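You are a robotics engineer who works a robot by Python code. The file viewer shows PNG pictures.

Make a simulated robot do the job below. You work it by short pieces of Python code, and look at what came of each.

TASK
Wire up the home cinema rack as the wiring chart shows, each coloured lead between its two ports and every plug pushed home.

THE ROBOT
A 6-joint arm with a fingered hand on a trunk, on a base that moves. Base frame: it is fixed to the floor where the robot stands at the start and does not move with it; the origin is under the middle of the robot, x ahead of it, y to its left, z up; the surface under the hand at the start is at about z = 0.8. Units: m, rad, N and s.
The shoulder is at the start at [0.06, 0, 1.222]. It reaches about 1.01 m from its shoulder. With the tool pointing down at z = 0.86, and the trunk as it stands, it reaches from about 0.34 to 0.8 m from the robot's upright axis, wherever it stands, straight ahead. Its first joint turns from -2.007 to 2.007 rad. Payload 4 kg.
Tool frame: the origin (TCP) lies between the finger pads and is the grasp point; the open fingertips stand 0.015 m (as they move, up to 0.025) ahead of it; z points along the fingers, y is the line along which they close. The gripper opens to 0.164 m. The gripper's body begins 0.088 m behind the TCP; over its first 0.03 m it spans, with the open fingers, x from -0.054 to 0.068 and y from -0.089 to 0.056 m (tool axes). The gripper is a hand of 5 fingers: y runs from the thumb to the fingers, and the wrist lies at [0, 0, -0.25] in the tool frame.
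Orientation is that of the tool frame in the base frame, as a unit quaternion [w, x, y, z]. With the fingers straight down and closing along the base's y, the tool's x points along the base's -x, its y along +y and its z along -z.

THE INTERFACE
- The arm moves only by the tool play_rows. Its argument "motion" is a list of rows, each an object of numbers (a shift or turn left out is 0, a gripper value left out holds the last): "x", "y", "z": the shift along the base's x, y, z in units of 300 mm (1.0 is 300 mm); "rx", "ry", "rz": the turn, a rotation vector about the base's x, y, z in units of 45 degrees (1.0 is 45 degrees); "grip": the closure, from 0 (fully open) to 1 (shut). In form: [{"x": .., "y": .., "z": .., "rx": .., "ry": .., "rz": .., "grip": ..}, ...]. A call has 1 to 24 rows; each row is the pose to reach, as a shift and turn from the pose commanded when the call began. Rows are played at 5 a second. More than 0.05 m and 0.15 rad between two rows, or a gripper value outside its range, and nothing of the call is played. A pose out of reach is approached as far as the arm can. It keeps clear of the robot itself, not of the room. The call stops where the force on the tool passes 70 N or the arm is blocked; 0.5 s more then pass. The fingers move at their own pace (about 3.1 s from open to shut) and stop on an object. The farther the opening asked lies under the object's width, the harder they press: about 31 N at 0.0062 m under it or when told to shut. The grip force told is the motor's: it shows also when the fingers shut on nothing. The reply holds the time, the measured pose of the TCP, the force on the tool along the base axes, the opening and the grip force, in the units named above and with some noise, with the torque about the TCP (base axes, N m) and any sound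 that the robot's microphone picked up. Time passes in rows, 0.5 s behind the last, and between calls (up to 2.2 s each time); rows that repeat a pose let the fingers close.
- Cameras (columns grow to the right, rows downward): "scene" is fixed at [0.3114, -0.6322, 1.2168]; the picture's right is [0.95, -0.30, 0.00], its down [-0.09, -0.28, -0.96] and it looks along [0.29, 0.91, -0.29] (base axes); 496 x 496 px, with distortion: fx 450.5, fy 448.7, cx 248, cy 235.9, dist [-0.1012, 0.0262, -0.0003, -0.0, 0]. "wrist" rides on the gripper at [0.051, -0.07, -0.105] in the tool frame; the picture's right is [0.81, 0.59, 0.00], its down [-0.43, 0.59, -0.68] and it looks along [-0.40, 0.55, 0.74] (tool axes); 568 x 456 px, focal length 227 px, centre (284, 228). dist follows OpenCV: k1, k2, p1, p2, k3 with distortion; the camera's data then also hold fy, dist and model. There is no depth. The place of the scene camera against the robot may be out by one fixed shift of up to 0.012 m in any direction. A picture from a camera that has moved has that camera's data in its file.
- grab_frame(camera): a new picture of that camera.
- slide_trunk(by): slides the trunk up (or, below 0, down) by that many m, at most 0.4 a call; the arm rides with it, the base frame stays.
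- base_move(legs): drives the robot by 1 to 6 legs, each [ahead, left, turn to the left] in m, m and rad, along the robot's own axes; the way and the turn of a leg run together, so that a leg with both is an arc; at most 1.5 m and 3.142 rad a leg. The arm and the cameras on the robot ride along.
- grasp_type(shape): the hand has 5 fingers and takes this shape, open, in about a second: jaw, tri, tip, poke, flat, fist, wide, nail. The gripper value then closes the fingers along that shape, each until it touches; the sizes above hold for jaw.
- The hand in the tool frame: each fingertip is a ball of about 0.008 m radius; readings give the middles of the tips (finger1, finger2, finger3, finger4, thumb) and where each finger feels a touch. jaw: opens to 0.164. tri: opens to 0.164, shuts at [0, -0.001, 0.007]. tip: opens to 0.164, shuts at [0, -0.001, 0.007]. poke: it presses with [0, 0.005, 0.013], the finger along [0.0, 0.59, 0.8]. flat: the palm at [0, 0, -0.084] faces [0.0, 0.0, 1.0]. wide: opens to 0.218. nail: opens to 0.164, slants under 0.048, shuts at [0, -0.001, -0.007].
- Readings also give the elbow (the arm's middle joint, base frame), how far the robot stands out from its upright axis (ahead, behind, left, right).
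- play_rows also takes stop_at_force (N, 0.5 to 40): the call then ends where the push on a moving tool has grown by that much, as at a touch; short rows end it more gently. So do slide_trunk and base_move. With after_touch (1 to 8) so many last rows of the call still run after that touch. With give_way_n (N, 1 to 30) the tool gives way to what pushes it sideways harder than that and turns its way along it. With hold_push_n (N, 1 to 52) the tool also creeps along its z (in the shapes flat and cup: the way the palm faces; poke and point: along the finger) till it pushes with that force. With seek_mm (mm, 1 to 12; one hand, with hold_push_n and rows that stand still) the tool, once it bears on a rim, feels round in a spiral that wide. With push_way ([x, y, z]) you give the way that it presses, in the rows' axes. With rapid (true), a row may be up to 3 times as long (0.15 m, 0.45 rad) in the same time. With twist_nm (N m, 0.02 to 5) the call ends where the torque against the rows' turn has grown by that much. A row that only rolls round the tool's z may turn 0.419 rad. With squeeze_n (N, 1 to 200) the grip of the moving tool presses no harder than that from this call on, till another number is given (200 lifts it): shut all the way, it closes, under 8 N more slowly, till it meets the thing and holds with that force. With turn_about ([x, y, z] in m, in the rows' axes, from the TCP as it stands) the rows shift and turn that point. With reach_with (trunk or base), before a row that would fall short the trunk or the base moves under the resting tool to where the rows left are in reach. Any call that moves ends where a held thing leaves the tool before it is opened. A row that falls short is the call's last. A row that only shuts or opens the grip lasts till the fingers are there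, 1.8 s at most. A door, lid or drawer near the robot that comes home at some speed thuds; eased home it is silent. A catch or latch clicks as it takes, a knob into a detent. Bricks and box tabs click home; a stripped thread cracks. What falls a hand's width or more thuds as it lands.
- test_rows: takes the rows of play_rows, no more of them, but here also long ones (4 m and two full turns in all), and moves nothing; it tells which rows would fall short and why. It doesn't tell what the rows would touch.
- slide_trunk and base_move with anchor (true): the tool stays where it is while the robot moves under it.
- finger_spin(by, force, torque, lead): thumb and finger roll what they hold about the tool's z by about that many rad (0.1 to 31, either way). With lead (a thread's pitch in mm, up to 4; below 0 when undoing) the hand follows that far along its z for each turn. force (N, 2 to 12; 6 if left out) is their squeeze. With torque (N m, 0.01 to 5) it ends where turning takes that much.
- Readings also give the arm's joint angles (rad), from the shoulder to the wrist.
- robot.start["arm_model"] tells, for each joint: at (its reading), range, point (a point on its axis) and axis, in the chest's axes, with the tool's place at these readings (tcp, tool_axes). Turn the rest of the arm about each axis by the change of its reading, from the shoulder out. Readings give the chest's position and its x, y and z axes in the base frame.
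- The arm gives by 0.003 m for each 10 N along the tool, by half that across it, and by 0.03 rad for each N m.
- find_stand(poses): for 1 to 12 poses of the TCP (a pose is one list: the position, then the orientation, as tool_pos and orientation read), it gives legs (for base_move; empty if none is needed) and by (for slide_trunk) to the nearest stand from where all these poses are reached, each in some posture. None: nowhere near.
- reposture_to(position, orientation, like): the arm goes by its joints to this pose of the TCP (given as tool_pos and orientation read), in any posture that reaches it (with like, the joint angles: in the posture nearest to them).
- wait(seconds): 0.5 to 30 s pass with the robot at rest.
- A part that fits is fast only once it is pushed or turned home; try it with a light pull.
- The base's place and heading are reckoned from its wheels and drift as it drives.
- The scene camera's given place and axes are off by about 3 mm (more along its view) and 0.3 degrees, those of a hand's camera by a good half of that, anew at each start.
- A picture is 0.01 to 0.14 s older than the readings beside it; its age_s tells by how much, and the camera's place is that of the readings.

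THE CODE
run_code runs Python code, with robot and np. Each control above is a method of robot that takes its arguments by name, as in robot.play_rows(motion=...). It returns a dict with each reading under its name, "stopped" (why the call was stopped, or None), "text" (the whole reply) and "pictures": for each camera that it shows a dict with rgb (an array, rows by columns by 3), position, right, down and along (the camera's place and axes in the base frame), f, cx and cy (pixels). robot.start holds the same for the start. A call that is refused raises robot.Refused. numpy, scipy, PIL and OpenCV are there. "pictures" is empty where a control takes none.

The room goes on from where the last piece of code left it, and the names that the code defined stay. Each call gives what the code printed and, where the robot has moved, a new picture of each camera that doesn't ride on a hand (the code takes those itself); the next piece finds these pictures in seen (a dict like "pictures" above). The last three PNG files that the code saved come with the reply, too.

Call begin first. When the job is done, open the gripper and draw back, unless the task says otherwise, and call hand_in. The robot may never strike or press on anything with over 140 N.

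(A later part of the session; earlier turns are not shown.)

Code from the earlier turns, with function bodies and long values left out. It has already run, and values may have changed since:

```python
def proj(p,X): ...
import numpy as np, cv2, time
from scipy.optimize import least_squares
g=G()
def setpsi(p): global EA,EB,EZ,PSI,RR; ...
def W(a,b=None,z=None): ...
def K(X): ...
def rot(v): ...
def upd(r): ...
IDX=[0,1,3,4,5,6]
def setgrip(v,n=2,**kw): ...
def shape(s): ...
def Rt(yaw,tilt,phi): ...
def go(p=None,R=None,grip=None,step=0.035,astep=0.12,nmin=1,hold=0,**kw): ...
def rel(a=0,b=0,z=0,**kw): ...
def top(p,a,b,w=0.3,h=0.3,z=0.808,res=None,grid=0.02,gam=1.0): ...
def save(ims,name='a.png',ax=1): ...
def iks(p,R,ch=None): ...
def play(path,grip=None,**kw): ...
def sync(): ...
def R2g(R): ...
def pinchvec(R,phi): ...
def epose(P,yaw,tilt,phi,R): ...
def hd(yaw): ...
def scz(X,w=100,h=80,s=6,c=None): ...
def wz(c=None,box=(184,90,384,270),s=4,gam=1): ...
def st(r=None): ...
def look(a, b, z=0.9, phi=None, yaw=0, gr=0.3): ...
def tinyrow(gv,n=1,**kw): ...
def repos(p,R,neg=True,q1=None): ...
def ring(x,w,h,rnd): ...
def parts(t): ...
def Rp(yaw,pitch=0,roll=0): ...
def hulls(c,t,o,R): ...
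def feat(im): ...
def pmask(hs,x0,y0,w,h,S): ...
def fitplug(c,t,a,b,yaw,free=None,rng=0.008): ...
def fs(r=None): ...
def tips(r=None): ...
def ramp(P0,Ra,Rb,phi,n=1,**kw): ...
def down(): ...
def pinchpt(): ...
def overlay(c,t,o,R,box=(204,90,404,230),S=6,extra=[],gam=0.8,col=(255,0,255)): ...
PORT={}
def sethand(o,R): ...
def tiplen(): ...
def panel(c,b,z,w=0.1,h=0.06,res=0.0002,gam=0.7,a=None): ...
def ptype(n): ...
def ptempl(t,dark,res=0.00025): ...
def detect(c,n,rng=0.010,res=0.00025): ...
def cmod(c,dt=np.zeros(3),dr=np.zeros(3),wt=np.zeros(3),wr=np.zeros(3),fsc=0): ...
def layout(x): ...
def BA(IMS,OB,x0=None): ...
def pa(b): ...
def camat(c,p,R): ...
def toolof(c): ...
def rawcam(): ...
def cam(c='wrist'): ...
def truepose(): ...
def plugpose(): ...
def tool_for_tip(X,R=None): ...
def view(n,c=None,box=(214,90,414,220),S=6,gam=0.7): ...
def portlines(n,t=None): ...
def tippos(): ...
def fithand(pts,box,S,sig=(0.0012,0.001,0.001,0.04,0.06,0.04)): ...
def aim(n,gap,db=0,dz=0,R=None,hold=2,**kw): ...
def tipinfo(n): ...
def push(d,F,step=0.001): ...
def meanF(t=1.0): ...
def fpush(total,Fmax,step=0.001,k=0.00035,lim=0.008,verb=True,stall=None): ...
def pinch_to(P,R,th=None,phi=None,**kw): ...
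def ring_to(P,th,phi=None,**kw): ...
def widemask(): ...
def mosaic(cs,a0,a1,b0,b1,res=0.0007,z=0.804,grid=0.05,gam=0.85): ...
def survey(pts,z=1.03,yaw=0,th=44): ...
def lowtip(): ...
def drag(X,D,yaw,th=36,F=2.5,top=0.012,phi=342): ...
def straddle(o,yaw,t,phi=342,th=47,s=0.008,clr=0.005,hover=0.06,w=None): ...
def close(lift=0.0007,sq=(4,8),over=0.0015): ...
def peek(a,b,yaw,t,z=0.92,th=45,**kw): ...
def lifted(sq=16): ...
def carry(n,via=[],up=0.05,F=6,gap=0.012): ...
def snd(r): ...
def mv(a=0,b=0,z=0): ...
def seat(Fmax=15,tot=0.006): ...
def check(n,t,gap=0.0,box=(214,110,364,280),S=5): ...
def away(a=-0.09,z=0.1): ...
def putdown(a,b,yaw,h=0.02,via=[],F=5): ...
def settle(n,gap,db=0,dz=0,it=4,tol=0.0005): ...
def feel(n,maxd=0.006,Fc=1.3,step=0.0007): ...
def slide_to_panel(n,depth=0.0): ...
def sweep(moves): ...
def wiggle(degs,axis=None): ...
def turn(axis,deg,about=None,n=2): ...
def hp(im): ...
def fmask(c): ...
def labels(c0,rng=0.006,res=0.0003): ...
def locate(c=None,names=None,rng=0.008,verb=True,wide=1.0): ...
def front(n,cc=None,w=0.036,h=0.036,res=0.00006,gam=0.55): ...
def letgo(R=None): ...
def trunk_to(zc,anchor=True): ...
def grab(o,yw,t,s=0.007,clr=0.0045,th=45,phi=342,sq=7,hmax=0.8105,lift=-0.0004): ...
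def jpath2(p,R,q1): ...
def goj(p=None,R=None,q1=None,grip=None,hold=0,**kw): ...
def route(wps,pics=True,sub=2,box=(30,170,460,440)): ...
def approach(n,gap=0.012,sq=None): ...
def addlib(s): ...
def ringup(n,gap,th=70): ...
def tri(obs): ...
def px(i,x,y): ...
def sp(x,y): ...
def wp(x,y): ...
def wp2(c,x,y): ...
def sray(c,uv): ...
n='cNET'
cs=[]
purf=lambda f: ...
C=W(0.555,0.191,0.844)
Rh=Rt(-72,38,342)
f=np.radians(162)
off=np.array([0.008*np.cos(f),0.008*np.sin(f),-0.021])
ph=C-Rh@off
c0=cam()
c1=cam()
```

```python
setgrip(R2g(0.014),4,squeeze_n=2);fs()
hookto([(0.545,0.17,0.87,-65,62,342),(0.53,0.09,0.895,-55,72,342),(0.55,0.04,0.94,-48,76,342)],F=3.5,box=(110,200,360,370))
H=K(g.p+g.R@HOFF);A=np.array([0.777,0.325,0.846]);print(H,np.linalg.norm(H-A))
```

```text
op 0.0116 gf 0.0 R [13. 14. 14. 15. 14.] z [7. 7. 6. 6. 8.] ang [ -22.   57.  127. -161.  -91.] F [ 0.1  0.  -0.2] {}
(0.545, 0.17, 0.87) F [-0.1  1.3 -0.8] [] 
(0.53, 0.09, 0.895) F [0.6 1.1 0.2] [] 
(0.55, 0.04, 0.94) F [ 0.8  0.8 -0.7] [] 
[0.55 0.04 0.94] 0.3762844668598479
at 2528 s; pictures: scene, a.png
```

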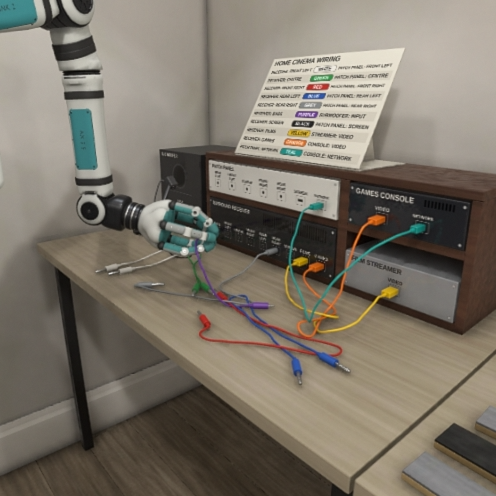

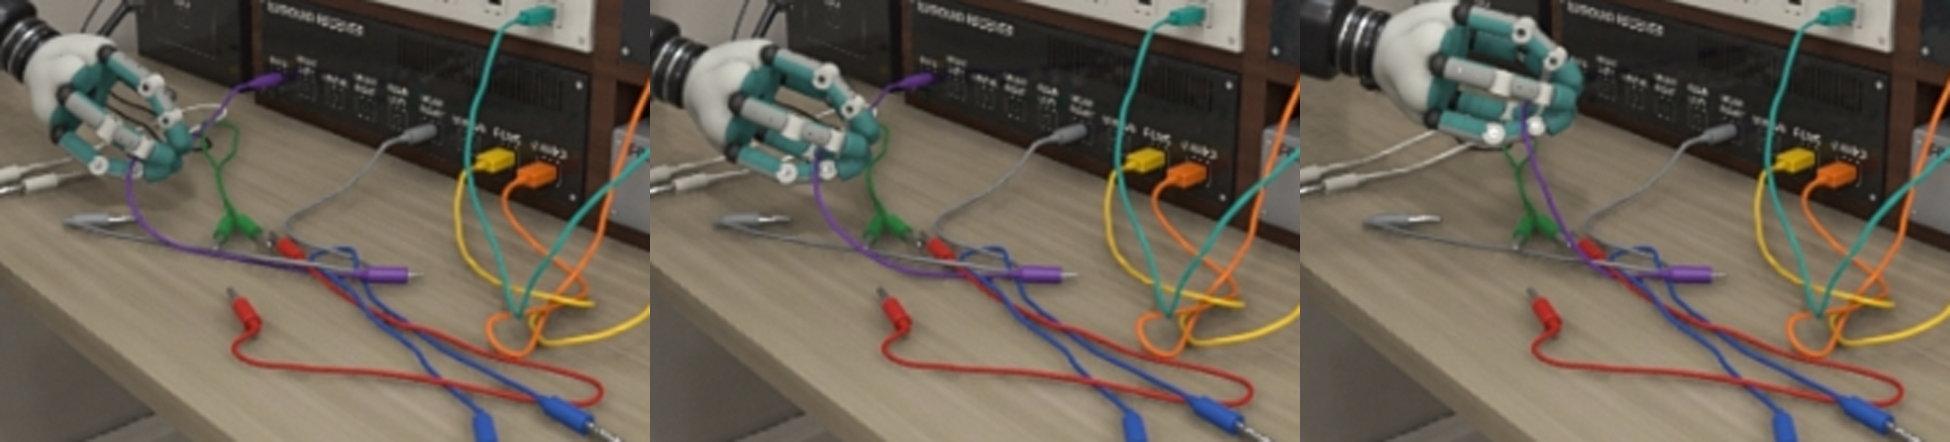

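```python
hookto([(0.59,0.02,1.0,-45,78,342),(0.615,0.045,1.06,-42,78,342),(0.625,0.08,1.115,-40,78,342)],F=3.5,box=(130,170,340,370),S=3)
H=K(g.p+g.R@HOFF);print(H,np.linalg.norm(H-A))
```

```text
STOP: stopped in row 4: the force on the tool changed by as much as was asked; the commanded pose now lies on the row's line, as far along as the tool got
(0.59, 0.02, 1.0) F [ 2.6  3.6 -2.2] [] 
[0.5882 0.0213 0.9974] 0.38831046336955255
at 2532 s; pictures: scene, a.png
```

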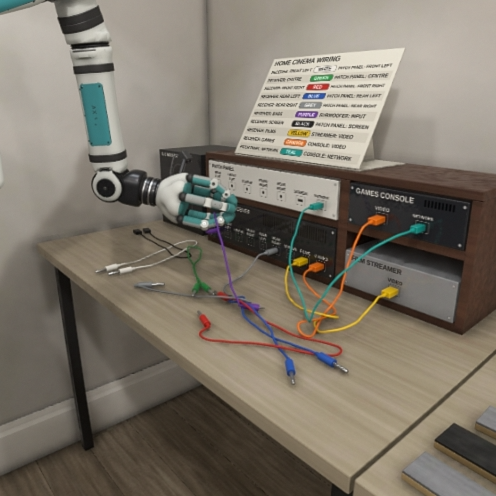

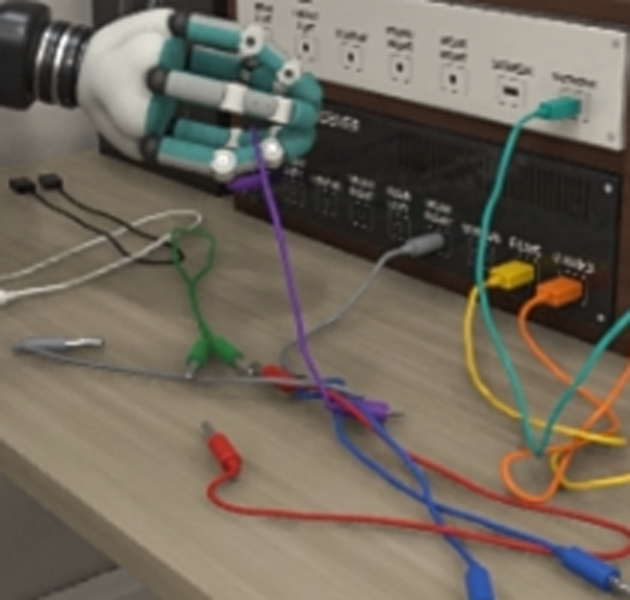

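```python
u=(A-H)/np.linalg.norm(A-H);go(g.p+W(u)*0.012,step=0.004,hold=2);st()
hookto([(0.615,0.05,1.04,-42,78,342),(0.63,0.075,1.08,-40,78,342),(0.64,0.105,1.115,-38,78,342)],F=3.0,box=(130,170,340,370),S=3)
H=K(g.p+g.R@HOFF);print(H,np.linalg.norm(H-A))
```

```text
t 2533.3 abz [0.6131 0.0105 0.998 ] F [ 0.3  0.1 -0.5] open 0.0111 gf 0.1 q [-0.46  1.04  1.96  1.27 -1.31  1.74]
(0.615, 0.05, 1.04) F [ 0.  -1.  -0.4] [] 
(0.63, 0.075, 1.08) F [ 0.3 -0.6  0.1] [] 
(0.64, 0.105, 1.115) F [ 0.9 -0.2 -0.9] [] 
[0.64  0.105 1.115] 0.37353714674714755
at 2541 s; pictures: scene, a.png
```

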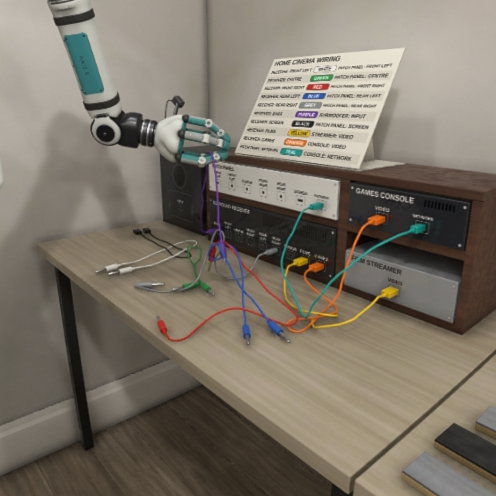

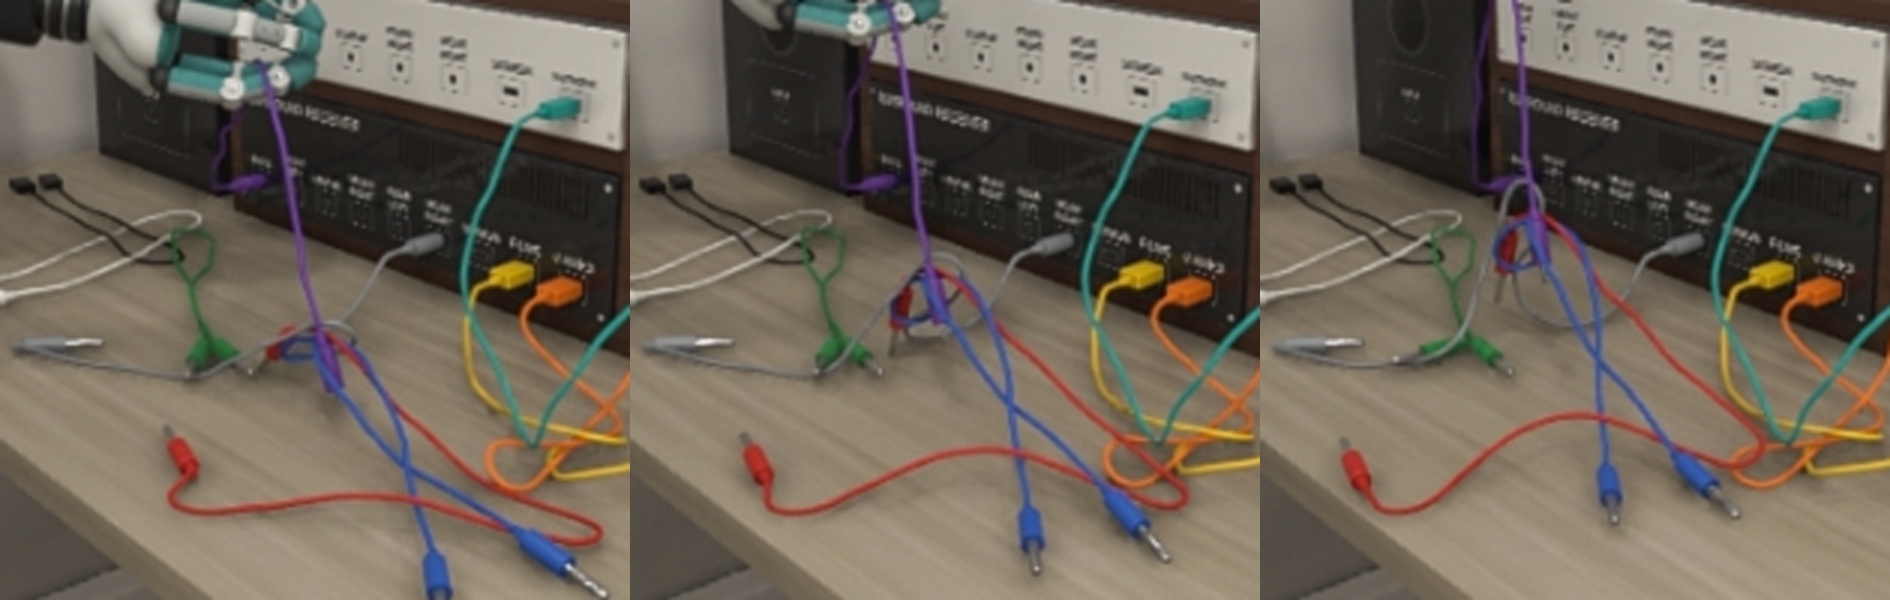

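```python
acc=np.mean([cam('scene')['rgb'].astype(np.float32) for i in range(6)],0).astype(np.uint8)
save([cv2.resize(acc[215:300,180:260],None,fx=11,fy=11,interpolation=cv2.INTER_LANCZOS4),wz(None,(0,0,568,456),1.9)],'a.png')
```

```text
at 2542 s; pictures: a.png
```

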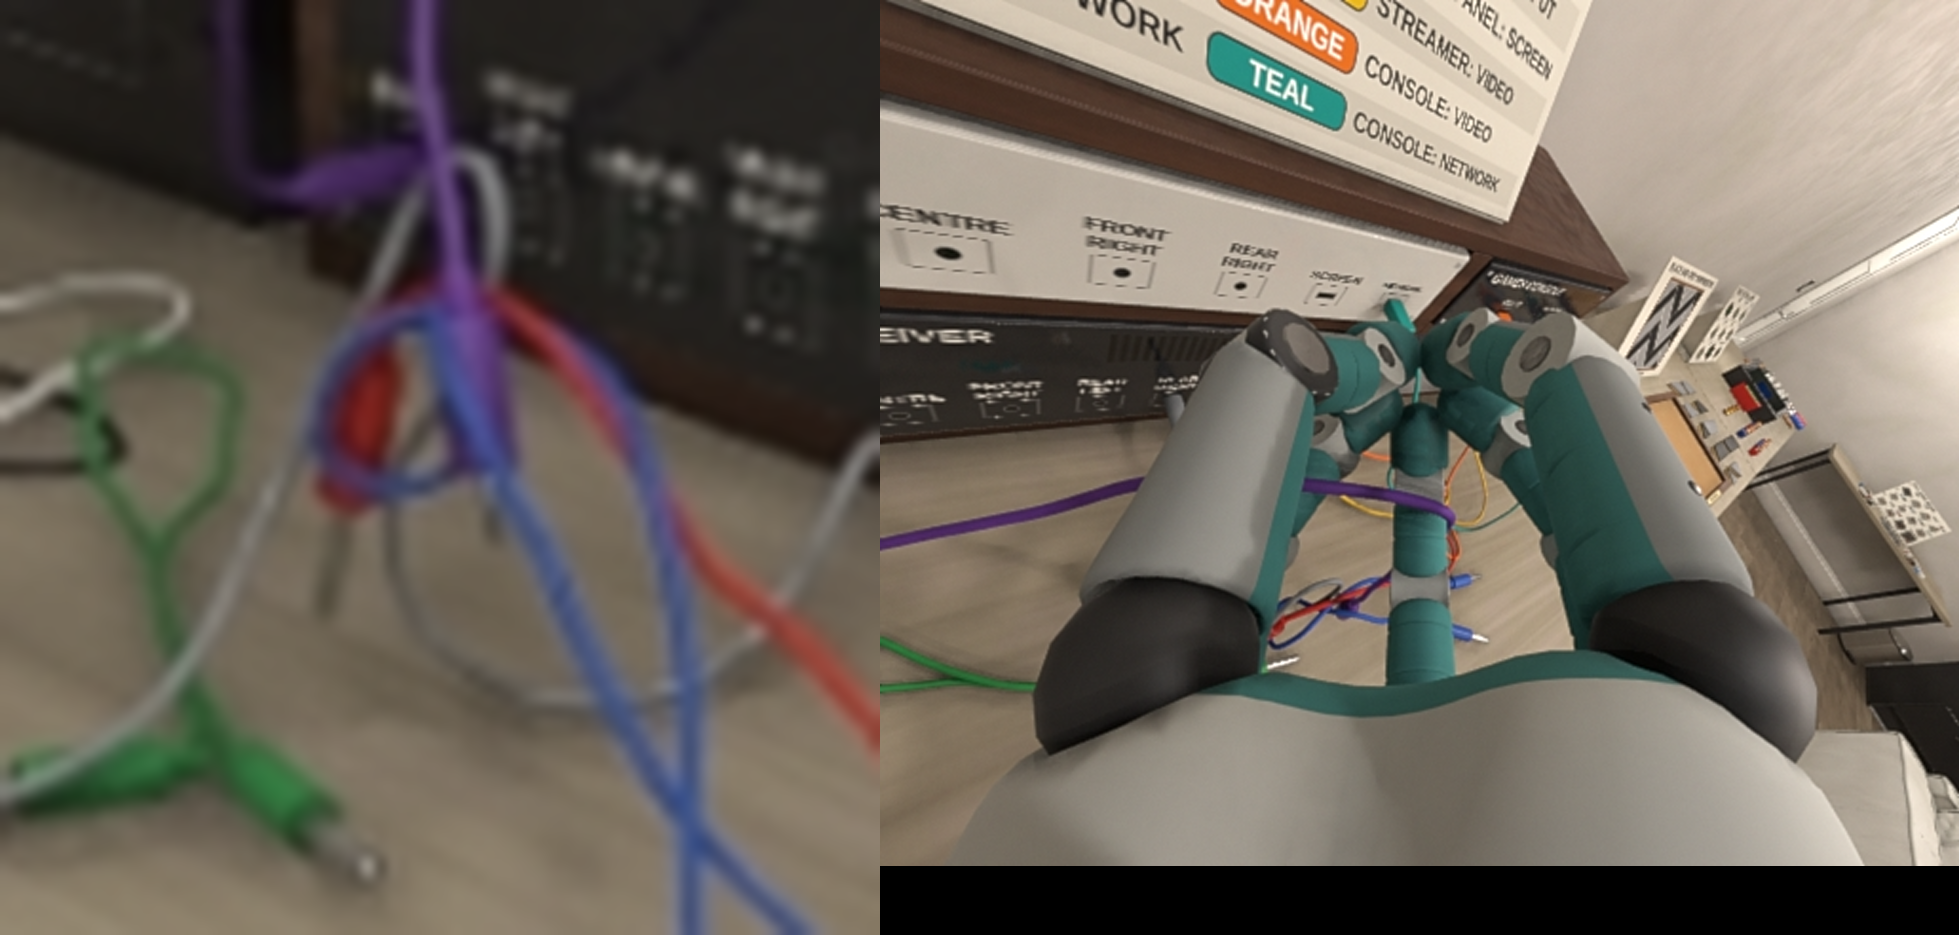

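```python
def onT(uv,z=0.807):
    c=seen['scene'];d=K(sray(c,uv));o=K(c['position']);return (o+d*(z-o[2])/d[2]).round(3)
print(onT((161,326)),onT((248,335)),onT((277,330)))
def sc(box=(130,190,320,360),S=3.3): return cv2.resize(cam('scene')['rgb'][box[1]:box[3],box[0]:box[2]],None,fx=S,fy=S,interpolation=cv2.INTER_CUBIC)
rel(a=0.005,b=0.015,z=-0.01,step=0.01);p0=g.p.copy();V=[]
d=W(0.8,-0.3,0.0);d/=np.linalg.norm(d)
play([(p0+d*0.022*s,g.R) for s in [1,0,-1,0]*4]+[(p0,g.R)]*6);V.append(sc())
play([(p0+EZ*s,g.R) for s in [-0.035,0]*8]+[(p0,g.R)]*6);V.append(sc());st()
save(V,'a.png')
```

```text
[ 0.409 -0.02   0.807] [ 0.511 -0.154  0.807] [ 0.564 -0.175  0.807]
t 2552.4 abz [0.6661 0.1017 1.1084] F [-0.1 -0.1  0. ] open 0.0112 gf 0.2 q [-0.56  0.81  1.92  1.31 -1.24  1.48]
at 2553 s; pictures: scene, a.png
```

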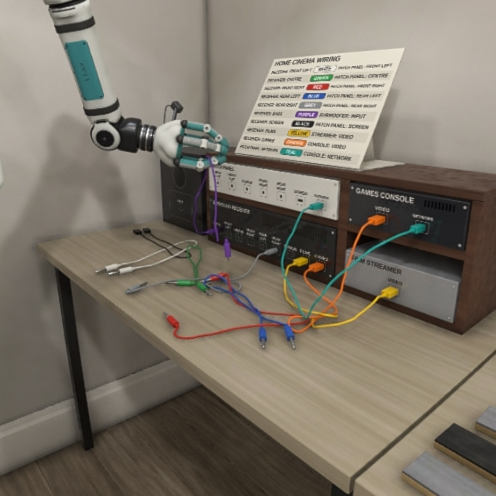

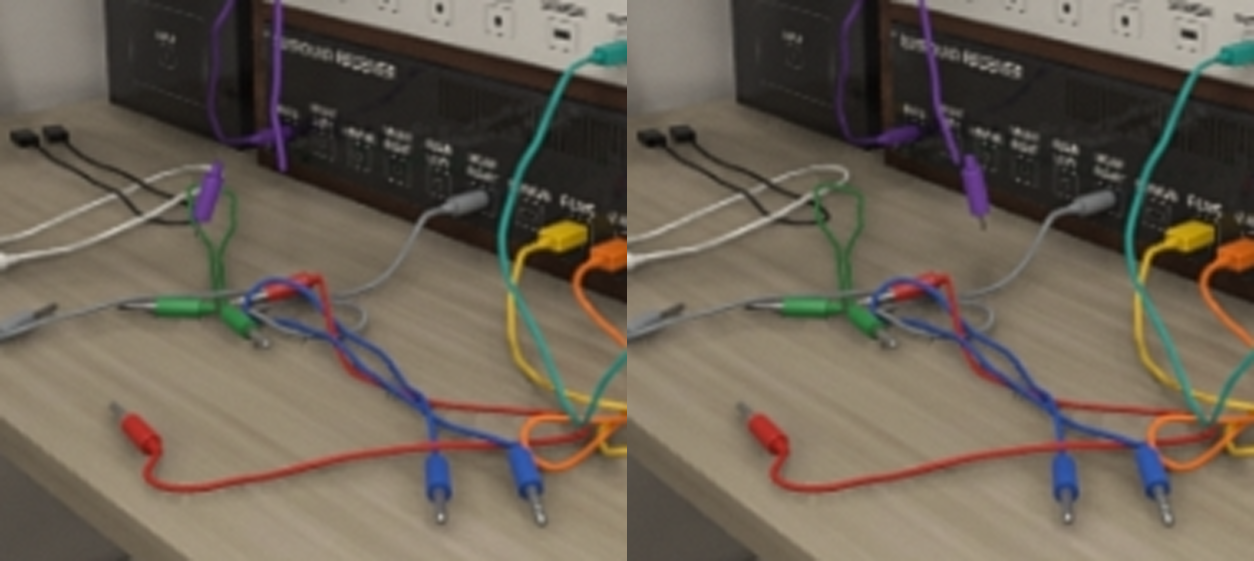

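```python
robot.wait(seconds=6)
V=[]
for a,b,z,yw in [(0.63,0.30,1.12,-30),(0.635,0.495,1.085,-12),(0.635,0.495,1.045,-12),(0.61,0.49,1.0,-10),(0.56,0.485,0.96,-10),(0.52,0.48,0.93,-10)]:
    R1=Rt(yw,76,342);r=go(W(a,b,z)-R1@HOFF,R1,step=0.006,astep=0.03,hold=8,stop_at_force=3);print(K(r['force']).round(1))
    V.append(sc((60,170,200,290),3.4))
    if r['stopped']: break
save(V[-4:],'a.png')
```

```text
[-1.   0.4 -0.4]
[ 0.5 -0.3 -0.6]
[0.4 0.2 0. ]
[ 0.5 -0.6 -1.3]
[-0.4 -0.7 -0.1]
[ 0.4 -0.1 -0.1]
at 2598 s; pictures: scene, a.png
```

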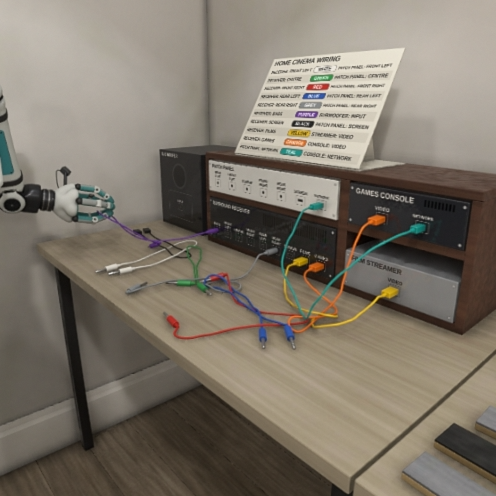

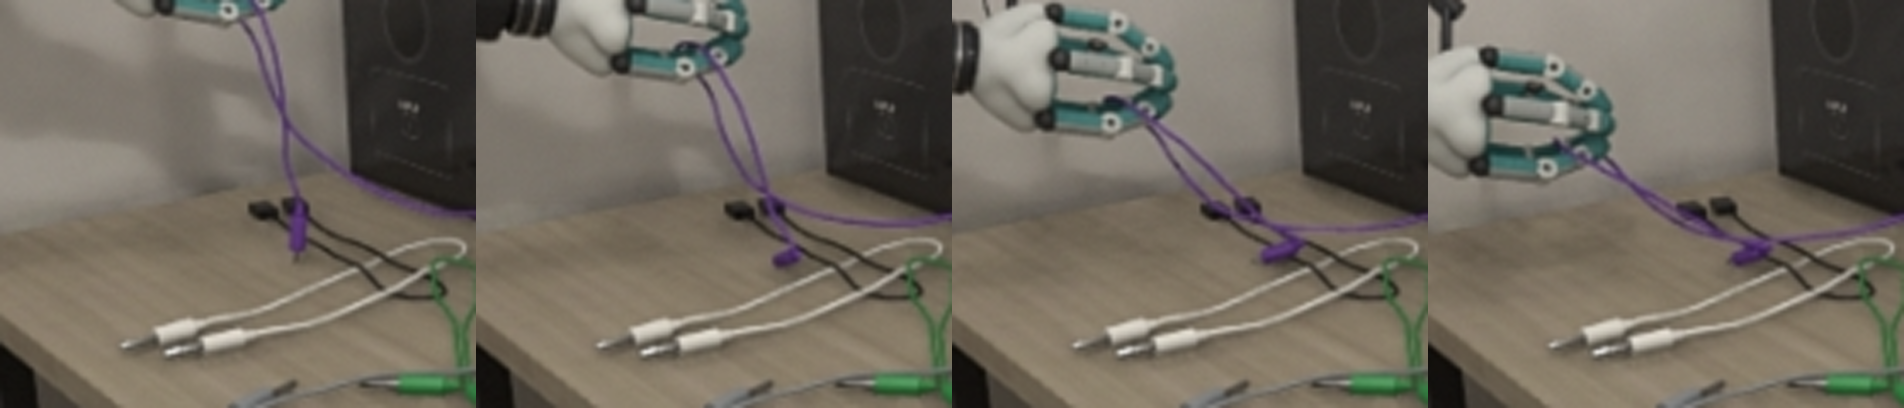

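```python
V=[]
for a,b,z,yw in [(0.50,0.52,0.93,-10),(0.48,0.52,0.94,-10),(0.47,0.47,0.99,-10),(0.46,0.44,1.0,-10)]:
    R1=Rt(yw,76,342);r=go(W(a,b,z)-R1@HOFF,R1,step=0.006,astep=0.03,hold=4,stop_at_force=2.5);print(K(r['force']).round(1))
    V.append(sc((60,170,200,290),3.4))
    if r['stopped']: break
save(V[-4:],'a.png');c=cam();save(wz(c,(0,0,568,456),1.6),'b.png')
```

```text
[-0.2  0.3  0. ]
[ 0.7 -0.9 -0.2]
[ 0.1 -1.1 -1. ]
[ 0.3  0.3 -0.5]
at 2609 s; pictures: scene, a.png, b.png
```

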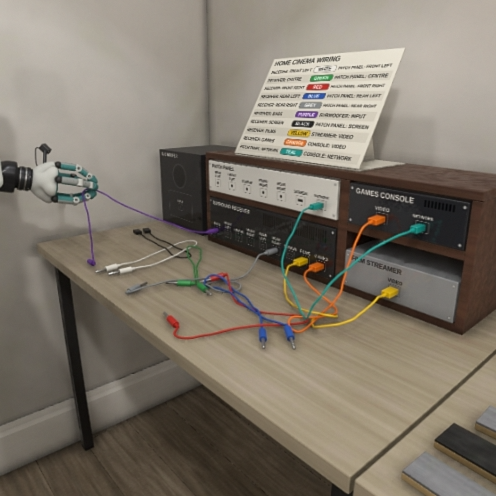

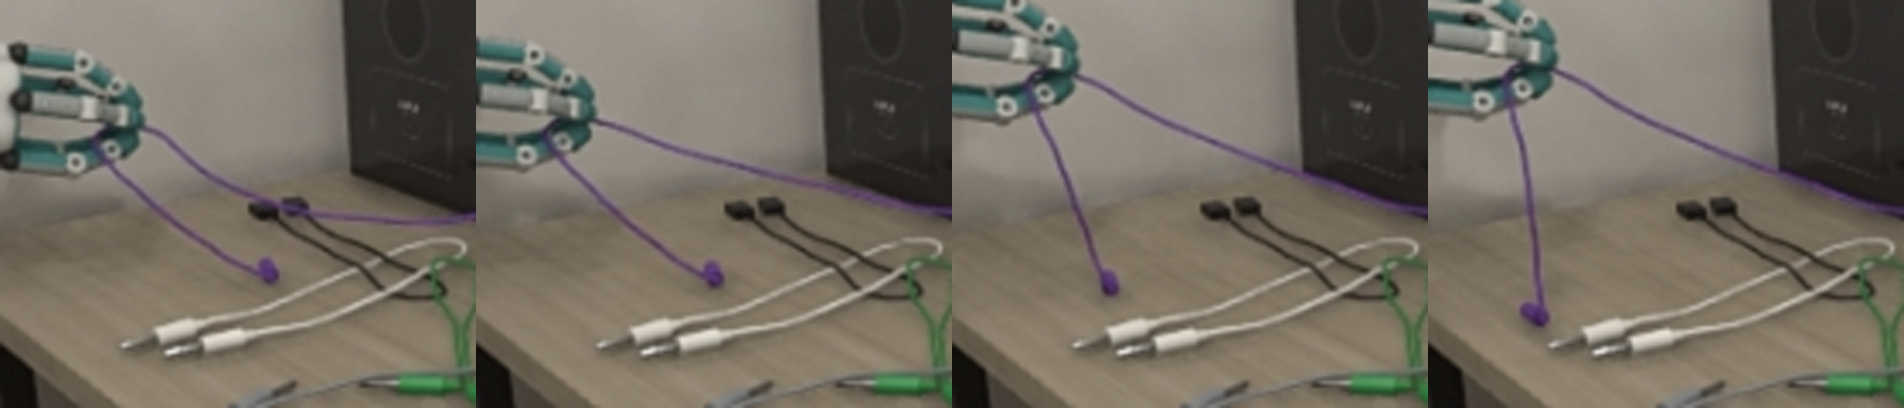

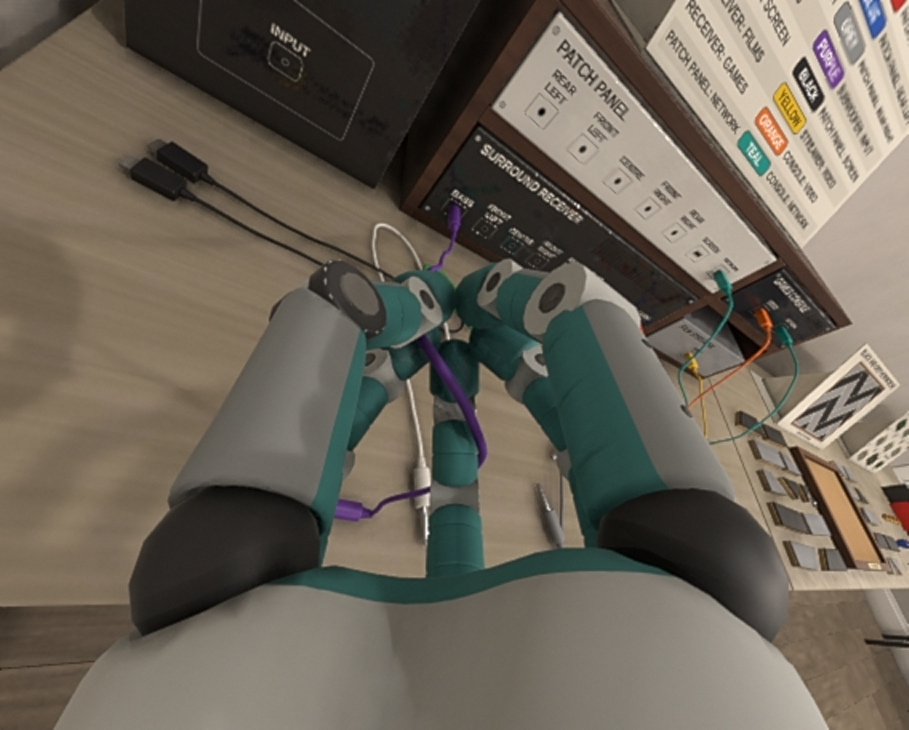

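```python
V=[]
for a,b,z,yw,h in [(0.50,0.45,1.06,-10,2),(0.645,0.52,1.05,-10,14),(0.60,0.52,1.015,-10,0),(0.555,0.52,0.985,-10,0),(0.51,0.52,0.94,-10,2),(0.47,0.515,0.88,-10,3)]:
    R1=Rt(yw,72,342);r=go(W(a,b,z)-R1@HOFF,R1,step=0.006,astep=0.03,hold=h,stop_at_force=2.5);print(K(r['force']).round(1))
    V.append(sc((60,170,200,290),3.4))
    if r['stopped']: break
save(V[-4:],'a.png');c=cam();save(top(c,0.57,0.48,w=0.3,h=0.3,res=0.0005),'b.png')
```

```text
[ 0.1 -0.   0. ]
[ 0.8 -0.1 -0.9]
[-0.1 -0.5 -0.8]
[-0.1  1.  -0.3]
[ 0.2 -0.5 -0.3]
[ 0.2 -0.4 -0.1]
at 2637 s; pictures: scene, a.png, b.png
```

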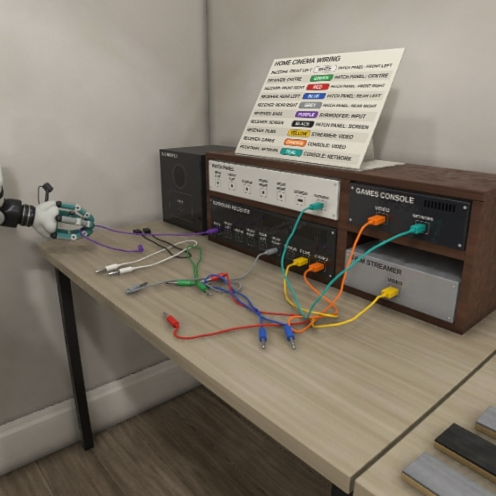

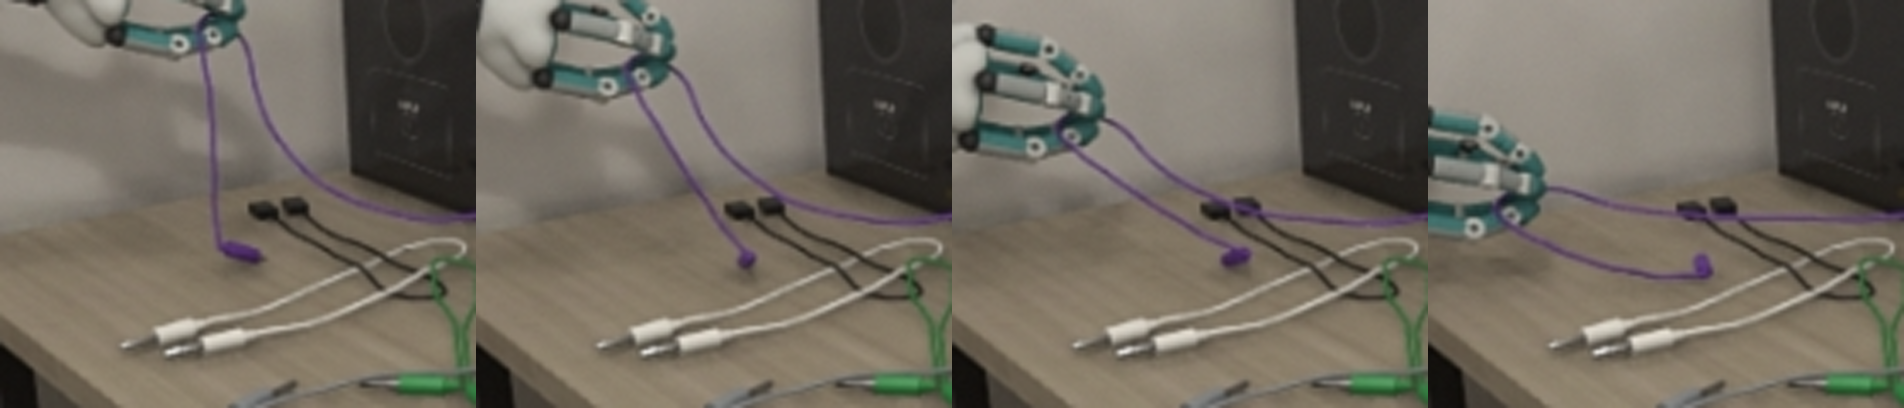

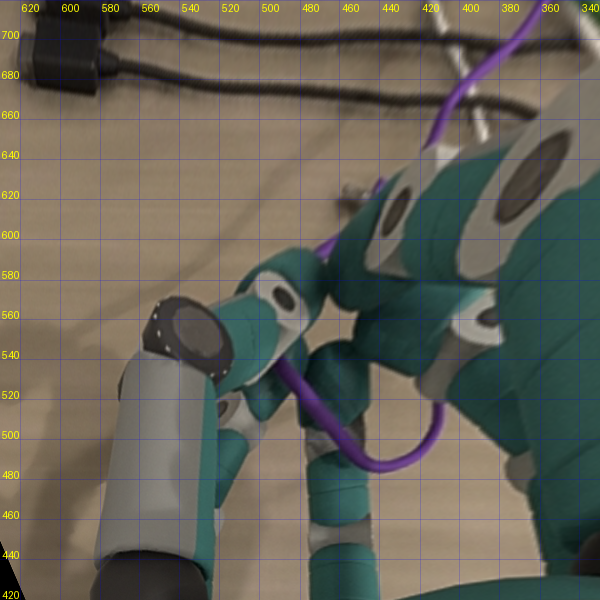

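```python
R1=Rt(-5,65,342);go(W(0.475,0.41,0.875)-R1@HOFF,R1,step=0.008,hold=2,stop_at_force=2.5)
setgrip(R2g(0.04),4,squeeze_n=3);goj(W(0.48,0.41,0.875),Rt(10,35,342),hold=2);setgrip(R2g(0.06),4,squeeze_n=200)
goj(W(0.44,0.41,0.92),Rt(10,33,342),hold=3);v0=wz(None,(0,0,568,456),1.5)
setgrip(0,3);goj(W(0.45,0.41,0.98),Rt(10,33,342),hold=3);c=cam();st()
save([v0,top(c,0.56,0.42,w=0.34,h=0.34,res=0.0005)],'a.png')
```

```text
t 2652.0 abz [0.4503 0.4097 0.9794] F [-0.3 -0.3 -0. ] open 0.1642 gf 0.2 q [-0.99  0.7   2.02  1.54 -0.4   1.06]
at 2652 s; pictures: scene, a.png
```

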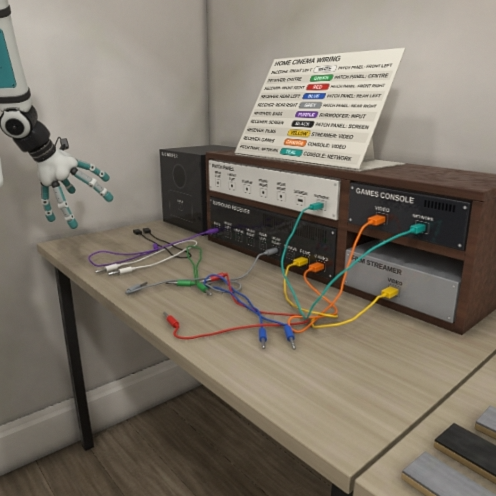

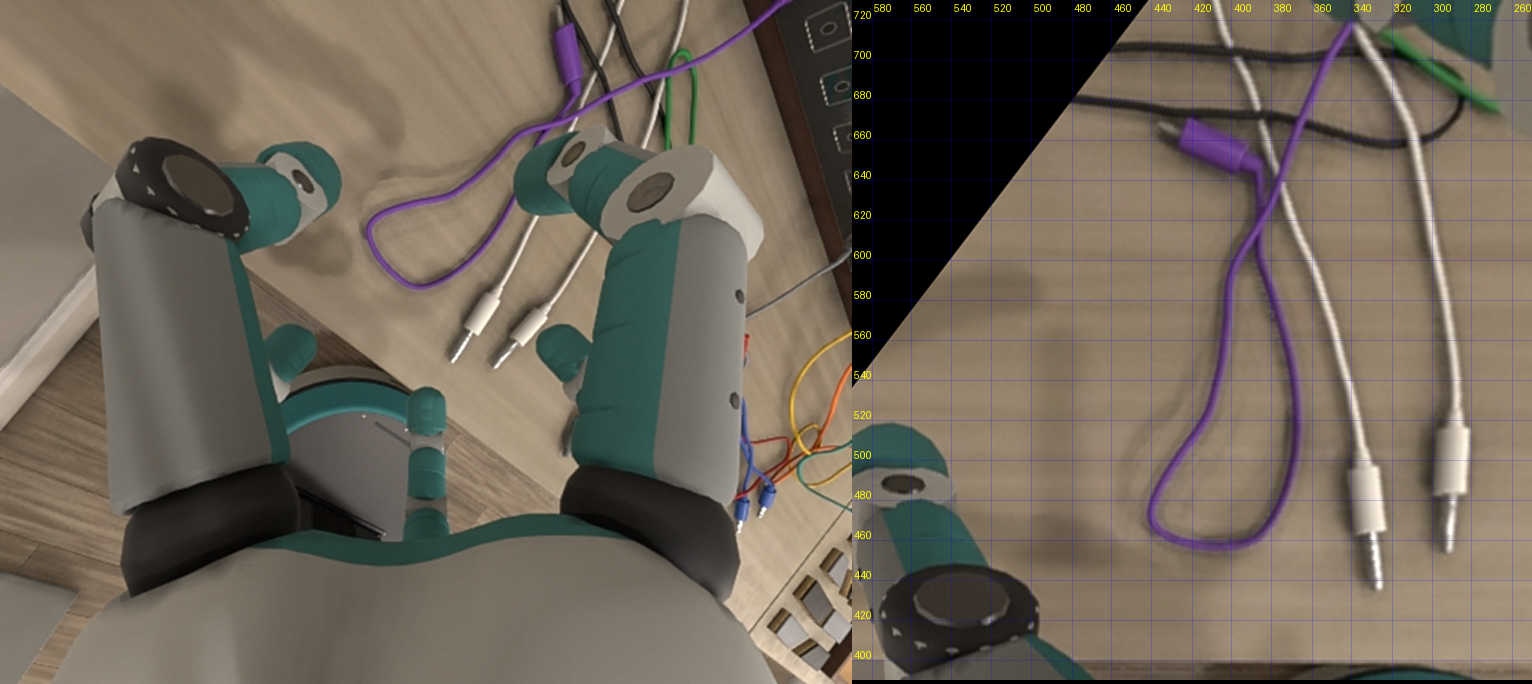

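```python
print(g.last['stands out'],g.last['robot x, y, heading'])
def regpics(pts):
    out=[]
    for a,b,z,yw in pts:
        goj(W(a,b,z),Rt(yw,62,342),grip=0,hold=3,squeeze_n=200);out.append(cam())
    return out
def regdiff(cs):
    D=[]
    for c in cs:
        for nm in PORT:
            if nm in g.done or np.linalg.norm(W(PORT[nm])-c['position'])>0.3: continue
            d=detect(c,nm,0.012)
            if d and d[1]>0.62: D.append((nm,c,d[0],d[1]))
    return D
def regfit(D):
    def f(v):
        M=rot([0,0,v[2]]);c0=W(0.82,0.2,0)
        return np.concatenate([proj(c,M@(W(PORT[nm])-c0)+c0+W(v[0],v[1],v[3]))-uv for nm,c,uv,q in D if nm!='sub'])
    s=least_squares(f,np.zeros(4),loss='soft_l1');print('n',len(D),'da,db,dyaw,dz',(s.x*1e3).round(2),'rms',s.fun.std().round(2));return s.x
goj(W(0.55,0.25,1.03),Rt(10,50,342))
c_before=regpics([(0.66,0.32,1.0,5),(0.66,0.12,1.0,5),(0.68,0.25,0.93,10)]);v_before=regfit(regdiff(c_before))
goj(W(0.52,0.12,1.05),Rt(5,50,342))
r=upd(robot.base_move(legs=[[0.02,0.17,0.0]]));sync();print(r['stopped'],r['robot x, y, heading'],r['chest position']);st()
c_after=regpics([(0.66,0.32,1.0,5),(0.66,0.12,1.0,5),(0.68,0.25,0.93,10)]);v_after=regfit(regdiff(c_after))
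```

```text
[0.536, 0.333, 0.514, 0.314] [0.0018, -0.0013, 0.402]
n 6 da,db,dyaw,dz [-1.4   0.16 -4.79  0.31] rms 0.33
None [-0.049, 0.1665, 0.402] [-0.0495, 0.1698, 1.3006]
t 2662.5 abz [0.5417 0.2938 1.0509] F [-0.7 -0.9 -0.5] open 0.1642 gf 0.0 q [-0.37  0.43  2.55  0.31 -0.73  1.83]
n 6 da,db,dyaw,dz [-0.46  0.46 -5.14  0.48] rms 0.36
at 2668 s; pictures: scene
```

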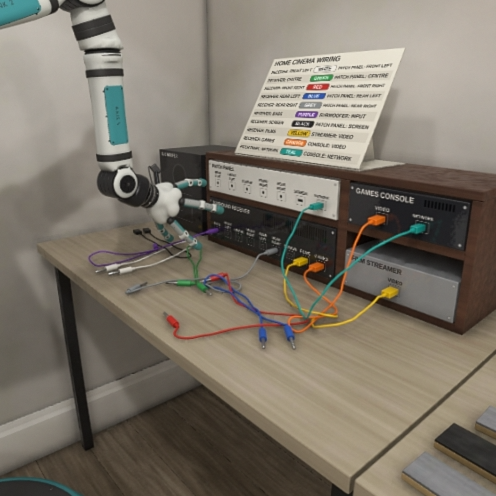

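```python
for k in PORT: PORT[k]=PORT[k]+[0.0008,0.0003,0]
o,yw=peek(0.657,0.411,72,'rca',z=0.95,th=35);v=g.vis
if vgrab(o+0.016*hd(yw),yw,0,Rq=0.026,w=0.013,sq=6):
    c=vput([(0.63,0.46,55,0.02),(0.60,0.51,30)],h=0.012);save([v,g.v0,g.v1],'a.png');save(top(c,0.58,0.48,w=0.3,h=0.3,res=0.0005),'b.png')
else: save([v,g.v0],'a.png')
```

```text
fit rca rear [0.6512 0.3953 0.807 ] yaw 66.2 q 0.96 {}
STOP: stopped in row 11: the force on the tool changed by as much as was asked; the commanded pose now lies on the row's line, as far along as the tool got
z 0.8197
op 0.0355 gf 0.1 R [117.  26.  26. 117.  26.] z [-10.   6.   7.  -9.   8.] ang [ -18.   53.  127. -162.  -91.] F [0.  0.  1.5] {}
TOO HIGH
at 2685 s; pictures: scene, a.png
```

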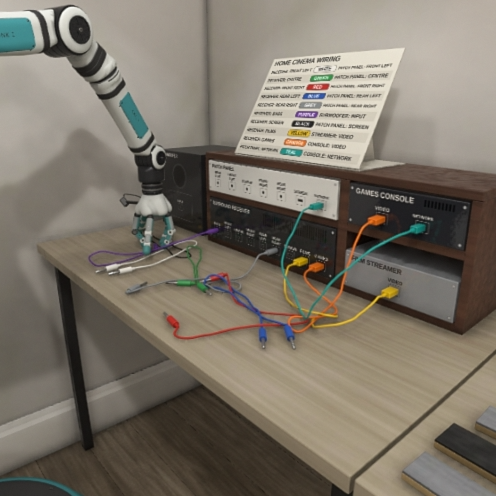

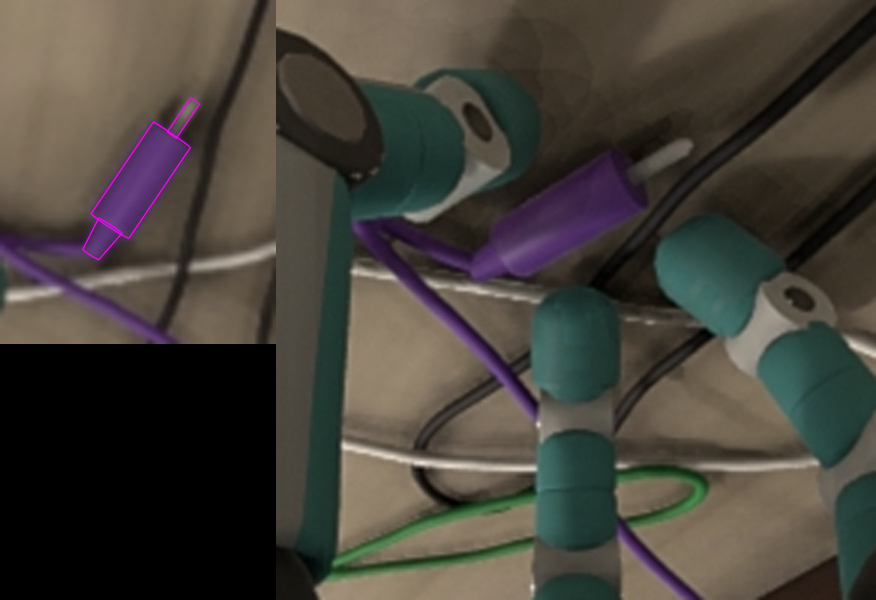

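```python
rel(z=0.03,step=0.01)
if vgrab(o+0.018*hd(yw),yw+3,180,Rq=0.033,w=0.013,sq=6):
    c=vput([(0.63,0.46,55,0.02),(0.60,0.51,30)],h=0.012);save([g.v0,g.v1,top(c,0.58,0.48,w=0.3,h=0.3,res=0.0005)],'a.png')
else: save([g.v0],'a.png')
```

```text
STOP: stopped in row 15: the force on the tool changed by as much as was asked; the commanded pose now lies on the row's line, as far along as the tool got
z 0.8161
op 0.0502 gf 0.1 R [117.  31.  32. 117.  33.] z [-10.   7.   6.  -9.   6.] ang [ -18.   54.  126. -162.  -90.] F [0.8 0.6 1.5] {1: [19, 25, 16], 2: [-18, 26, 16]}
op 0.016 gf 5.6 R [ 97.  13.  14. 102.  14.] z [4. 6. 6. 2. 5.] ang [ -18.   57.  126. -162.  -91.] F [-0.   0.1  0.1] {1: [6, 5, 7], 2: [-8, 6, 8], 4: [0, -10, 8]}
op 0.0151 gf 5.8 R [93. 14. 13. 94. 14.] z [5. 5. 5. 4. 6.] ang [ -18.   49.  124. -162.  -91.] F [-0.1 -0.2 -0.4] {1: [7, 6, 6], 2: [-7, 6, 8], 4: [0, -8, 8]}
at 2715 s; pictures: scene, a.png
```

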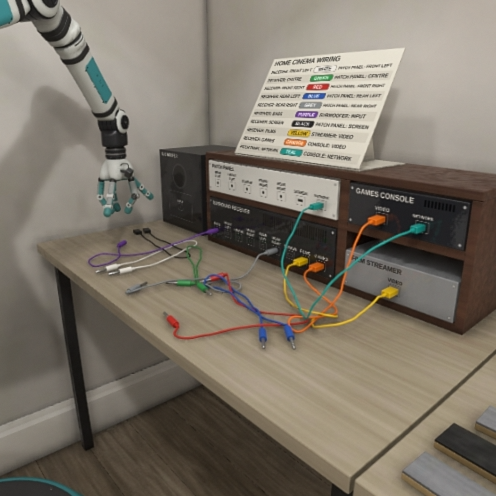

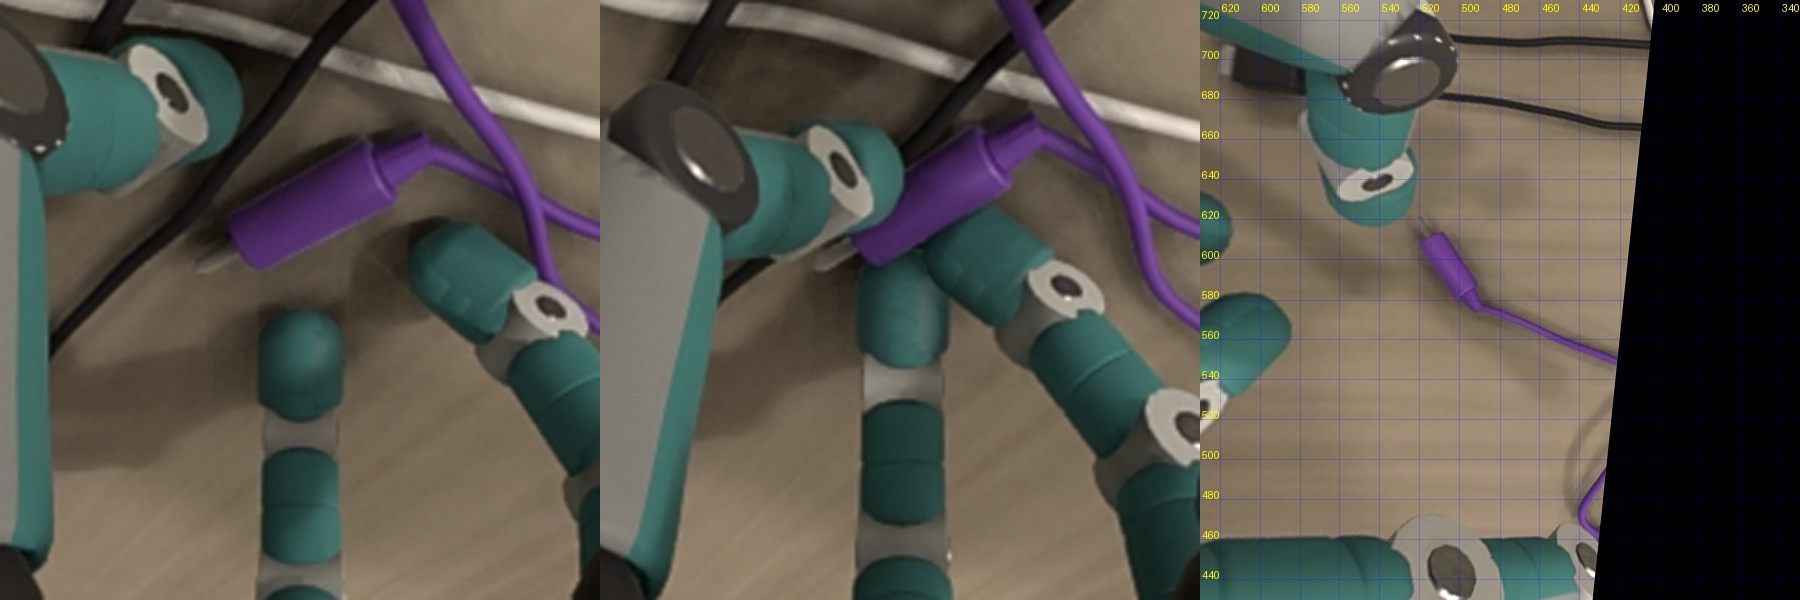

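```python
rel(z=0.07);shape('jaw');setgrip(0.2,1,squeeze_n=200);repos(W(0.62,0.46,1.0),Rt(20,50,342))
cs=regpics([(0.72,0.46,0.97,15),(0.72,0.55,0.93,10),(0.75,0.53,0.90,5),(0.74,0.45,0.90,25)])
ob=[(c,d[0]) for c in cs for d in [detect(c,'sub',0.008)] if d and d[1]>0.55];print(len(ob));X,e=tri(ob);print(X,e,PORT['sub'])
for c in cs:
    for nm in ('rFL','pRL','pFL','rC'):
        d=detect(c,nm,0.008)
        if d and d[1]>0.6: print(nm,np.round(np.array(d[2])*1e3,1),end=' ')
goj(W(0.62,0.50,0.96),Rt(25,50,342));o,yw=peek(0.597,0.505,33,'rca');save([g.vis,top(g.c,0.57,0.48,w=0.16,h=0.16,res=0.0003)],'a.png')
```

```text
4
[0.8345 0.544  0.8777] 0.9037448136276964 [0.8323 0.5437 0.8793]
fit rca rear [0.5812 0.4963 0.807 ] yaw 34.0 q 0.96 {}
at 2732 s; pictures: scene, a.png
```

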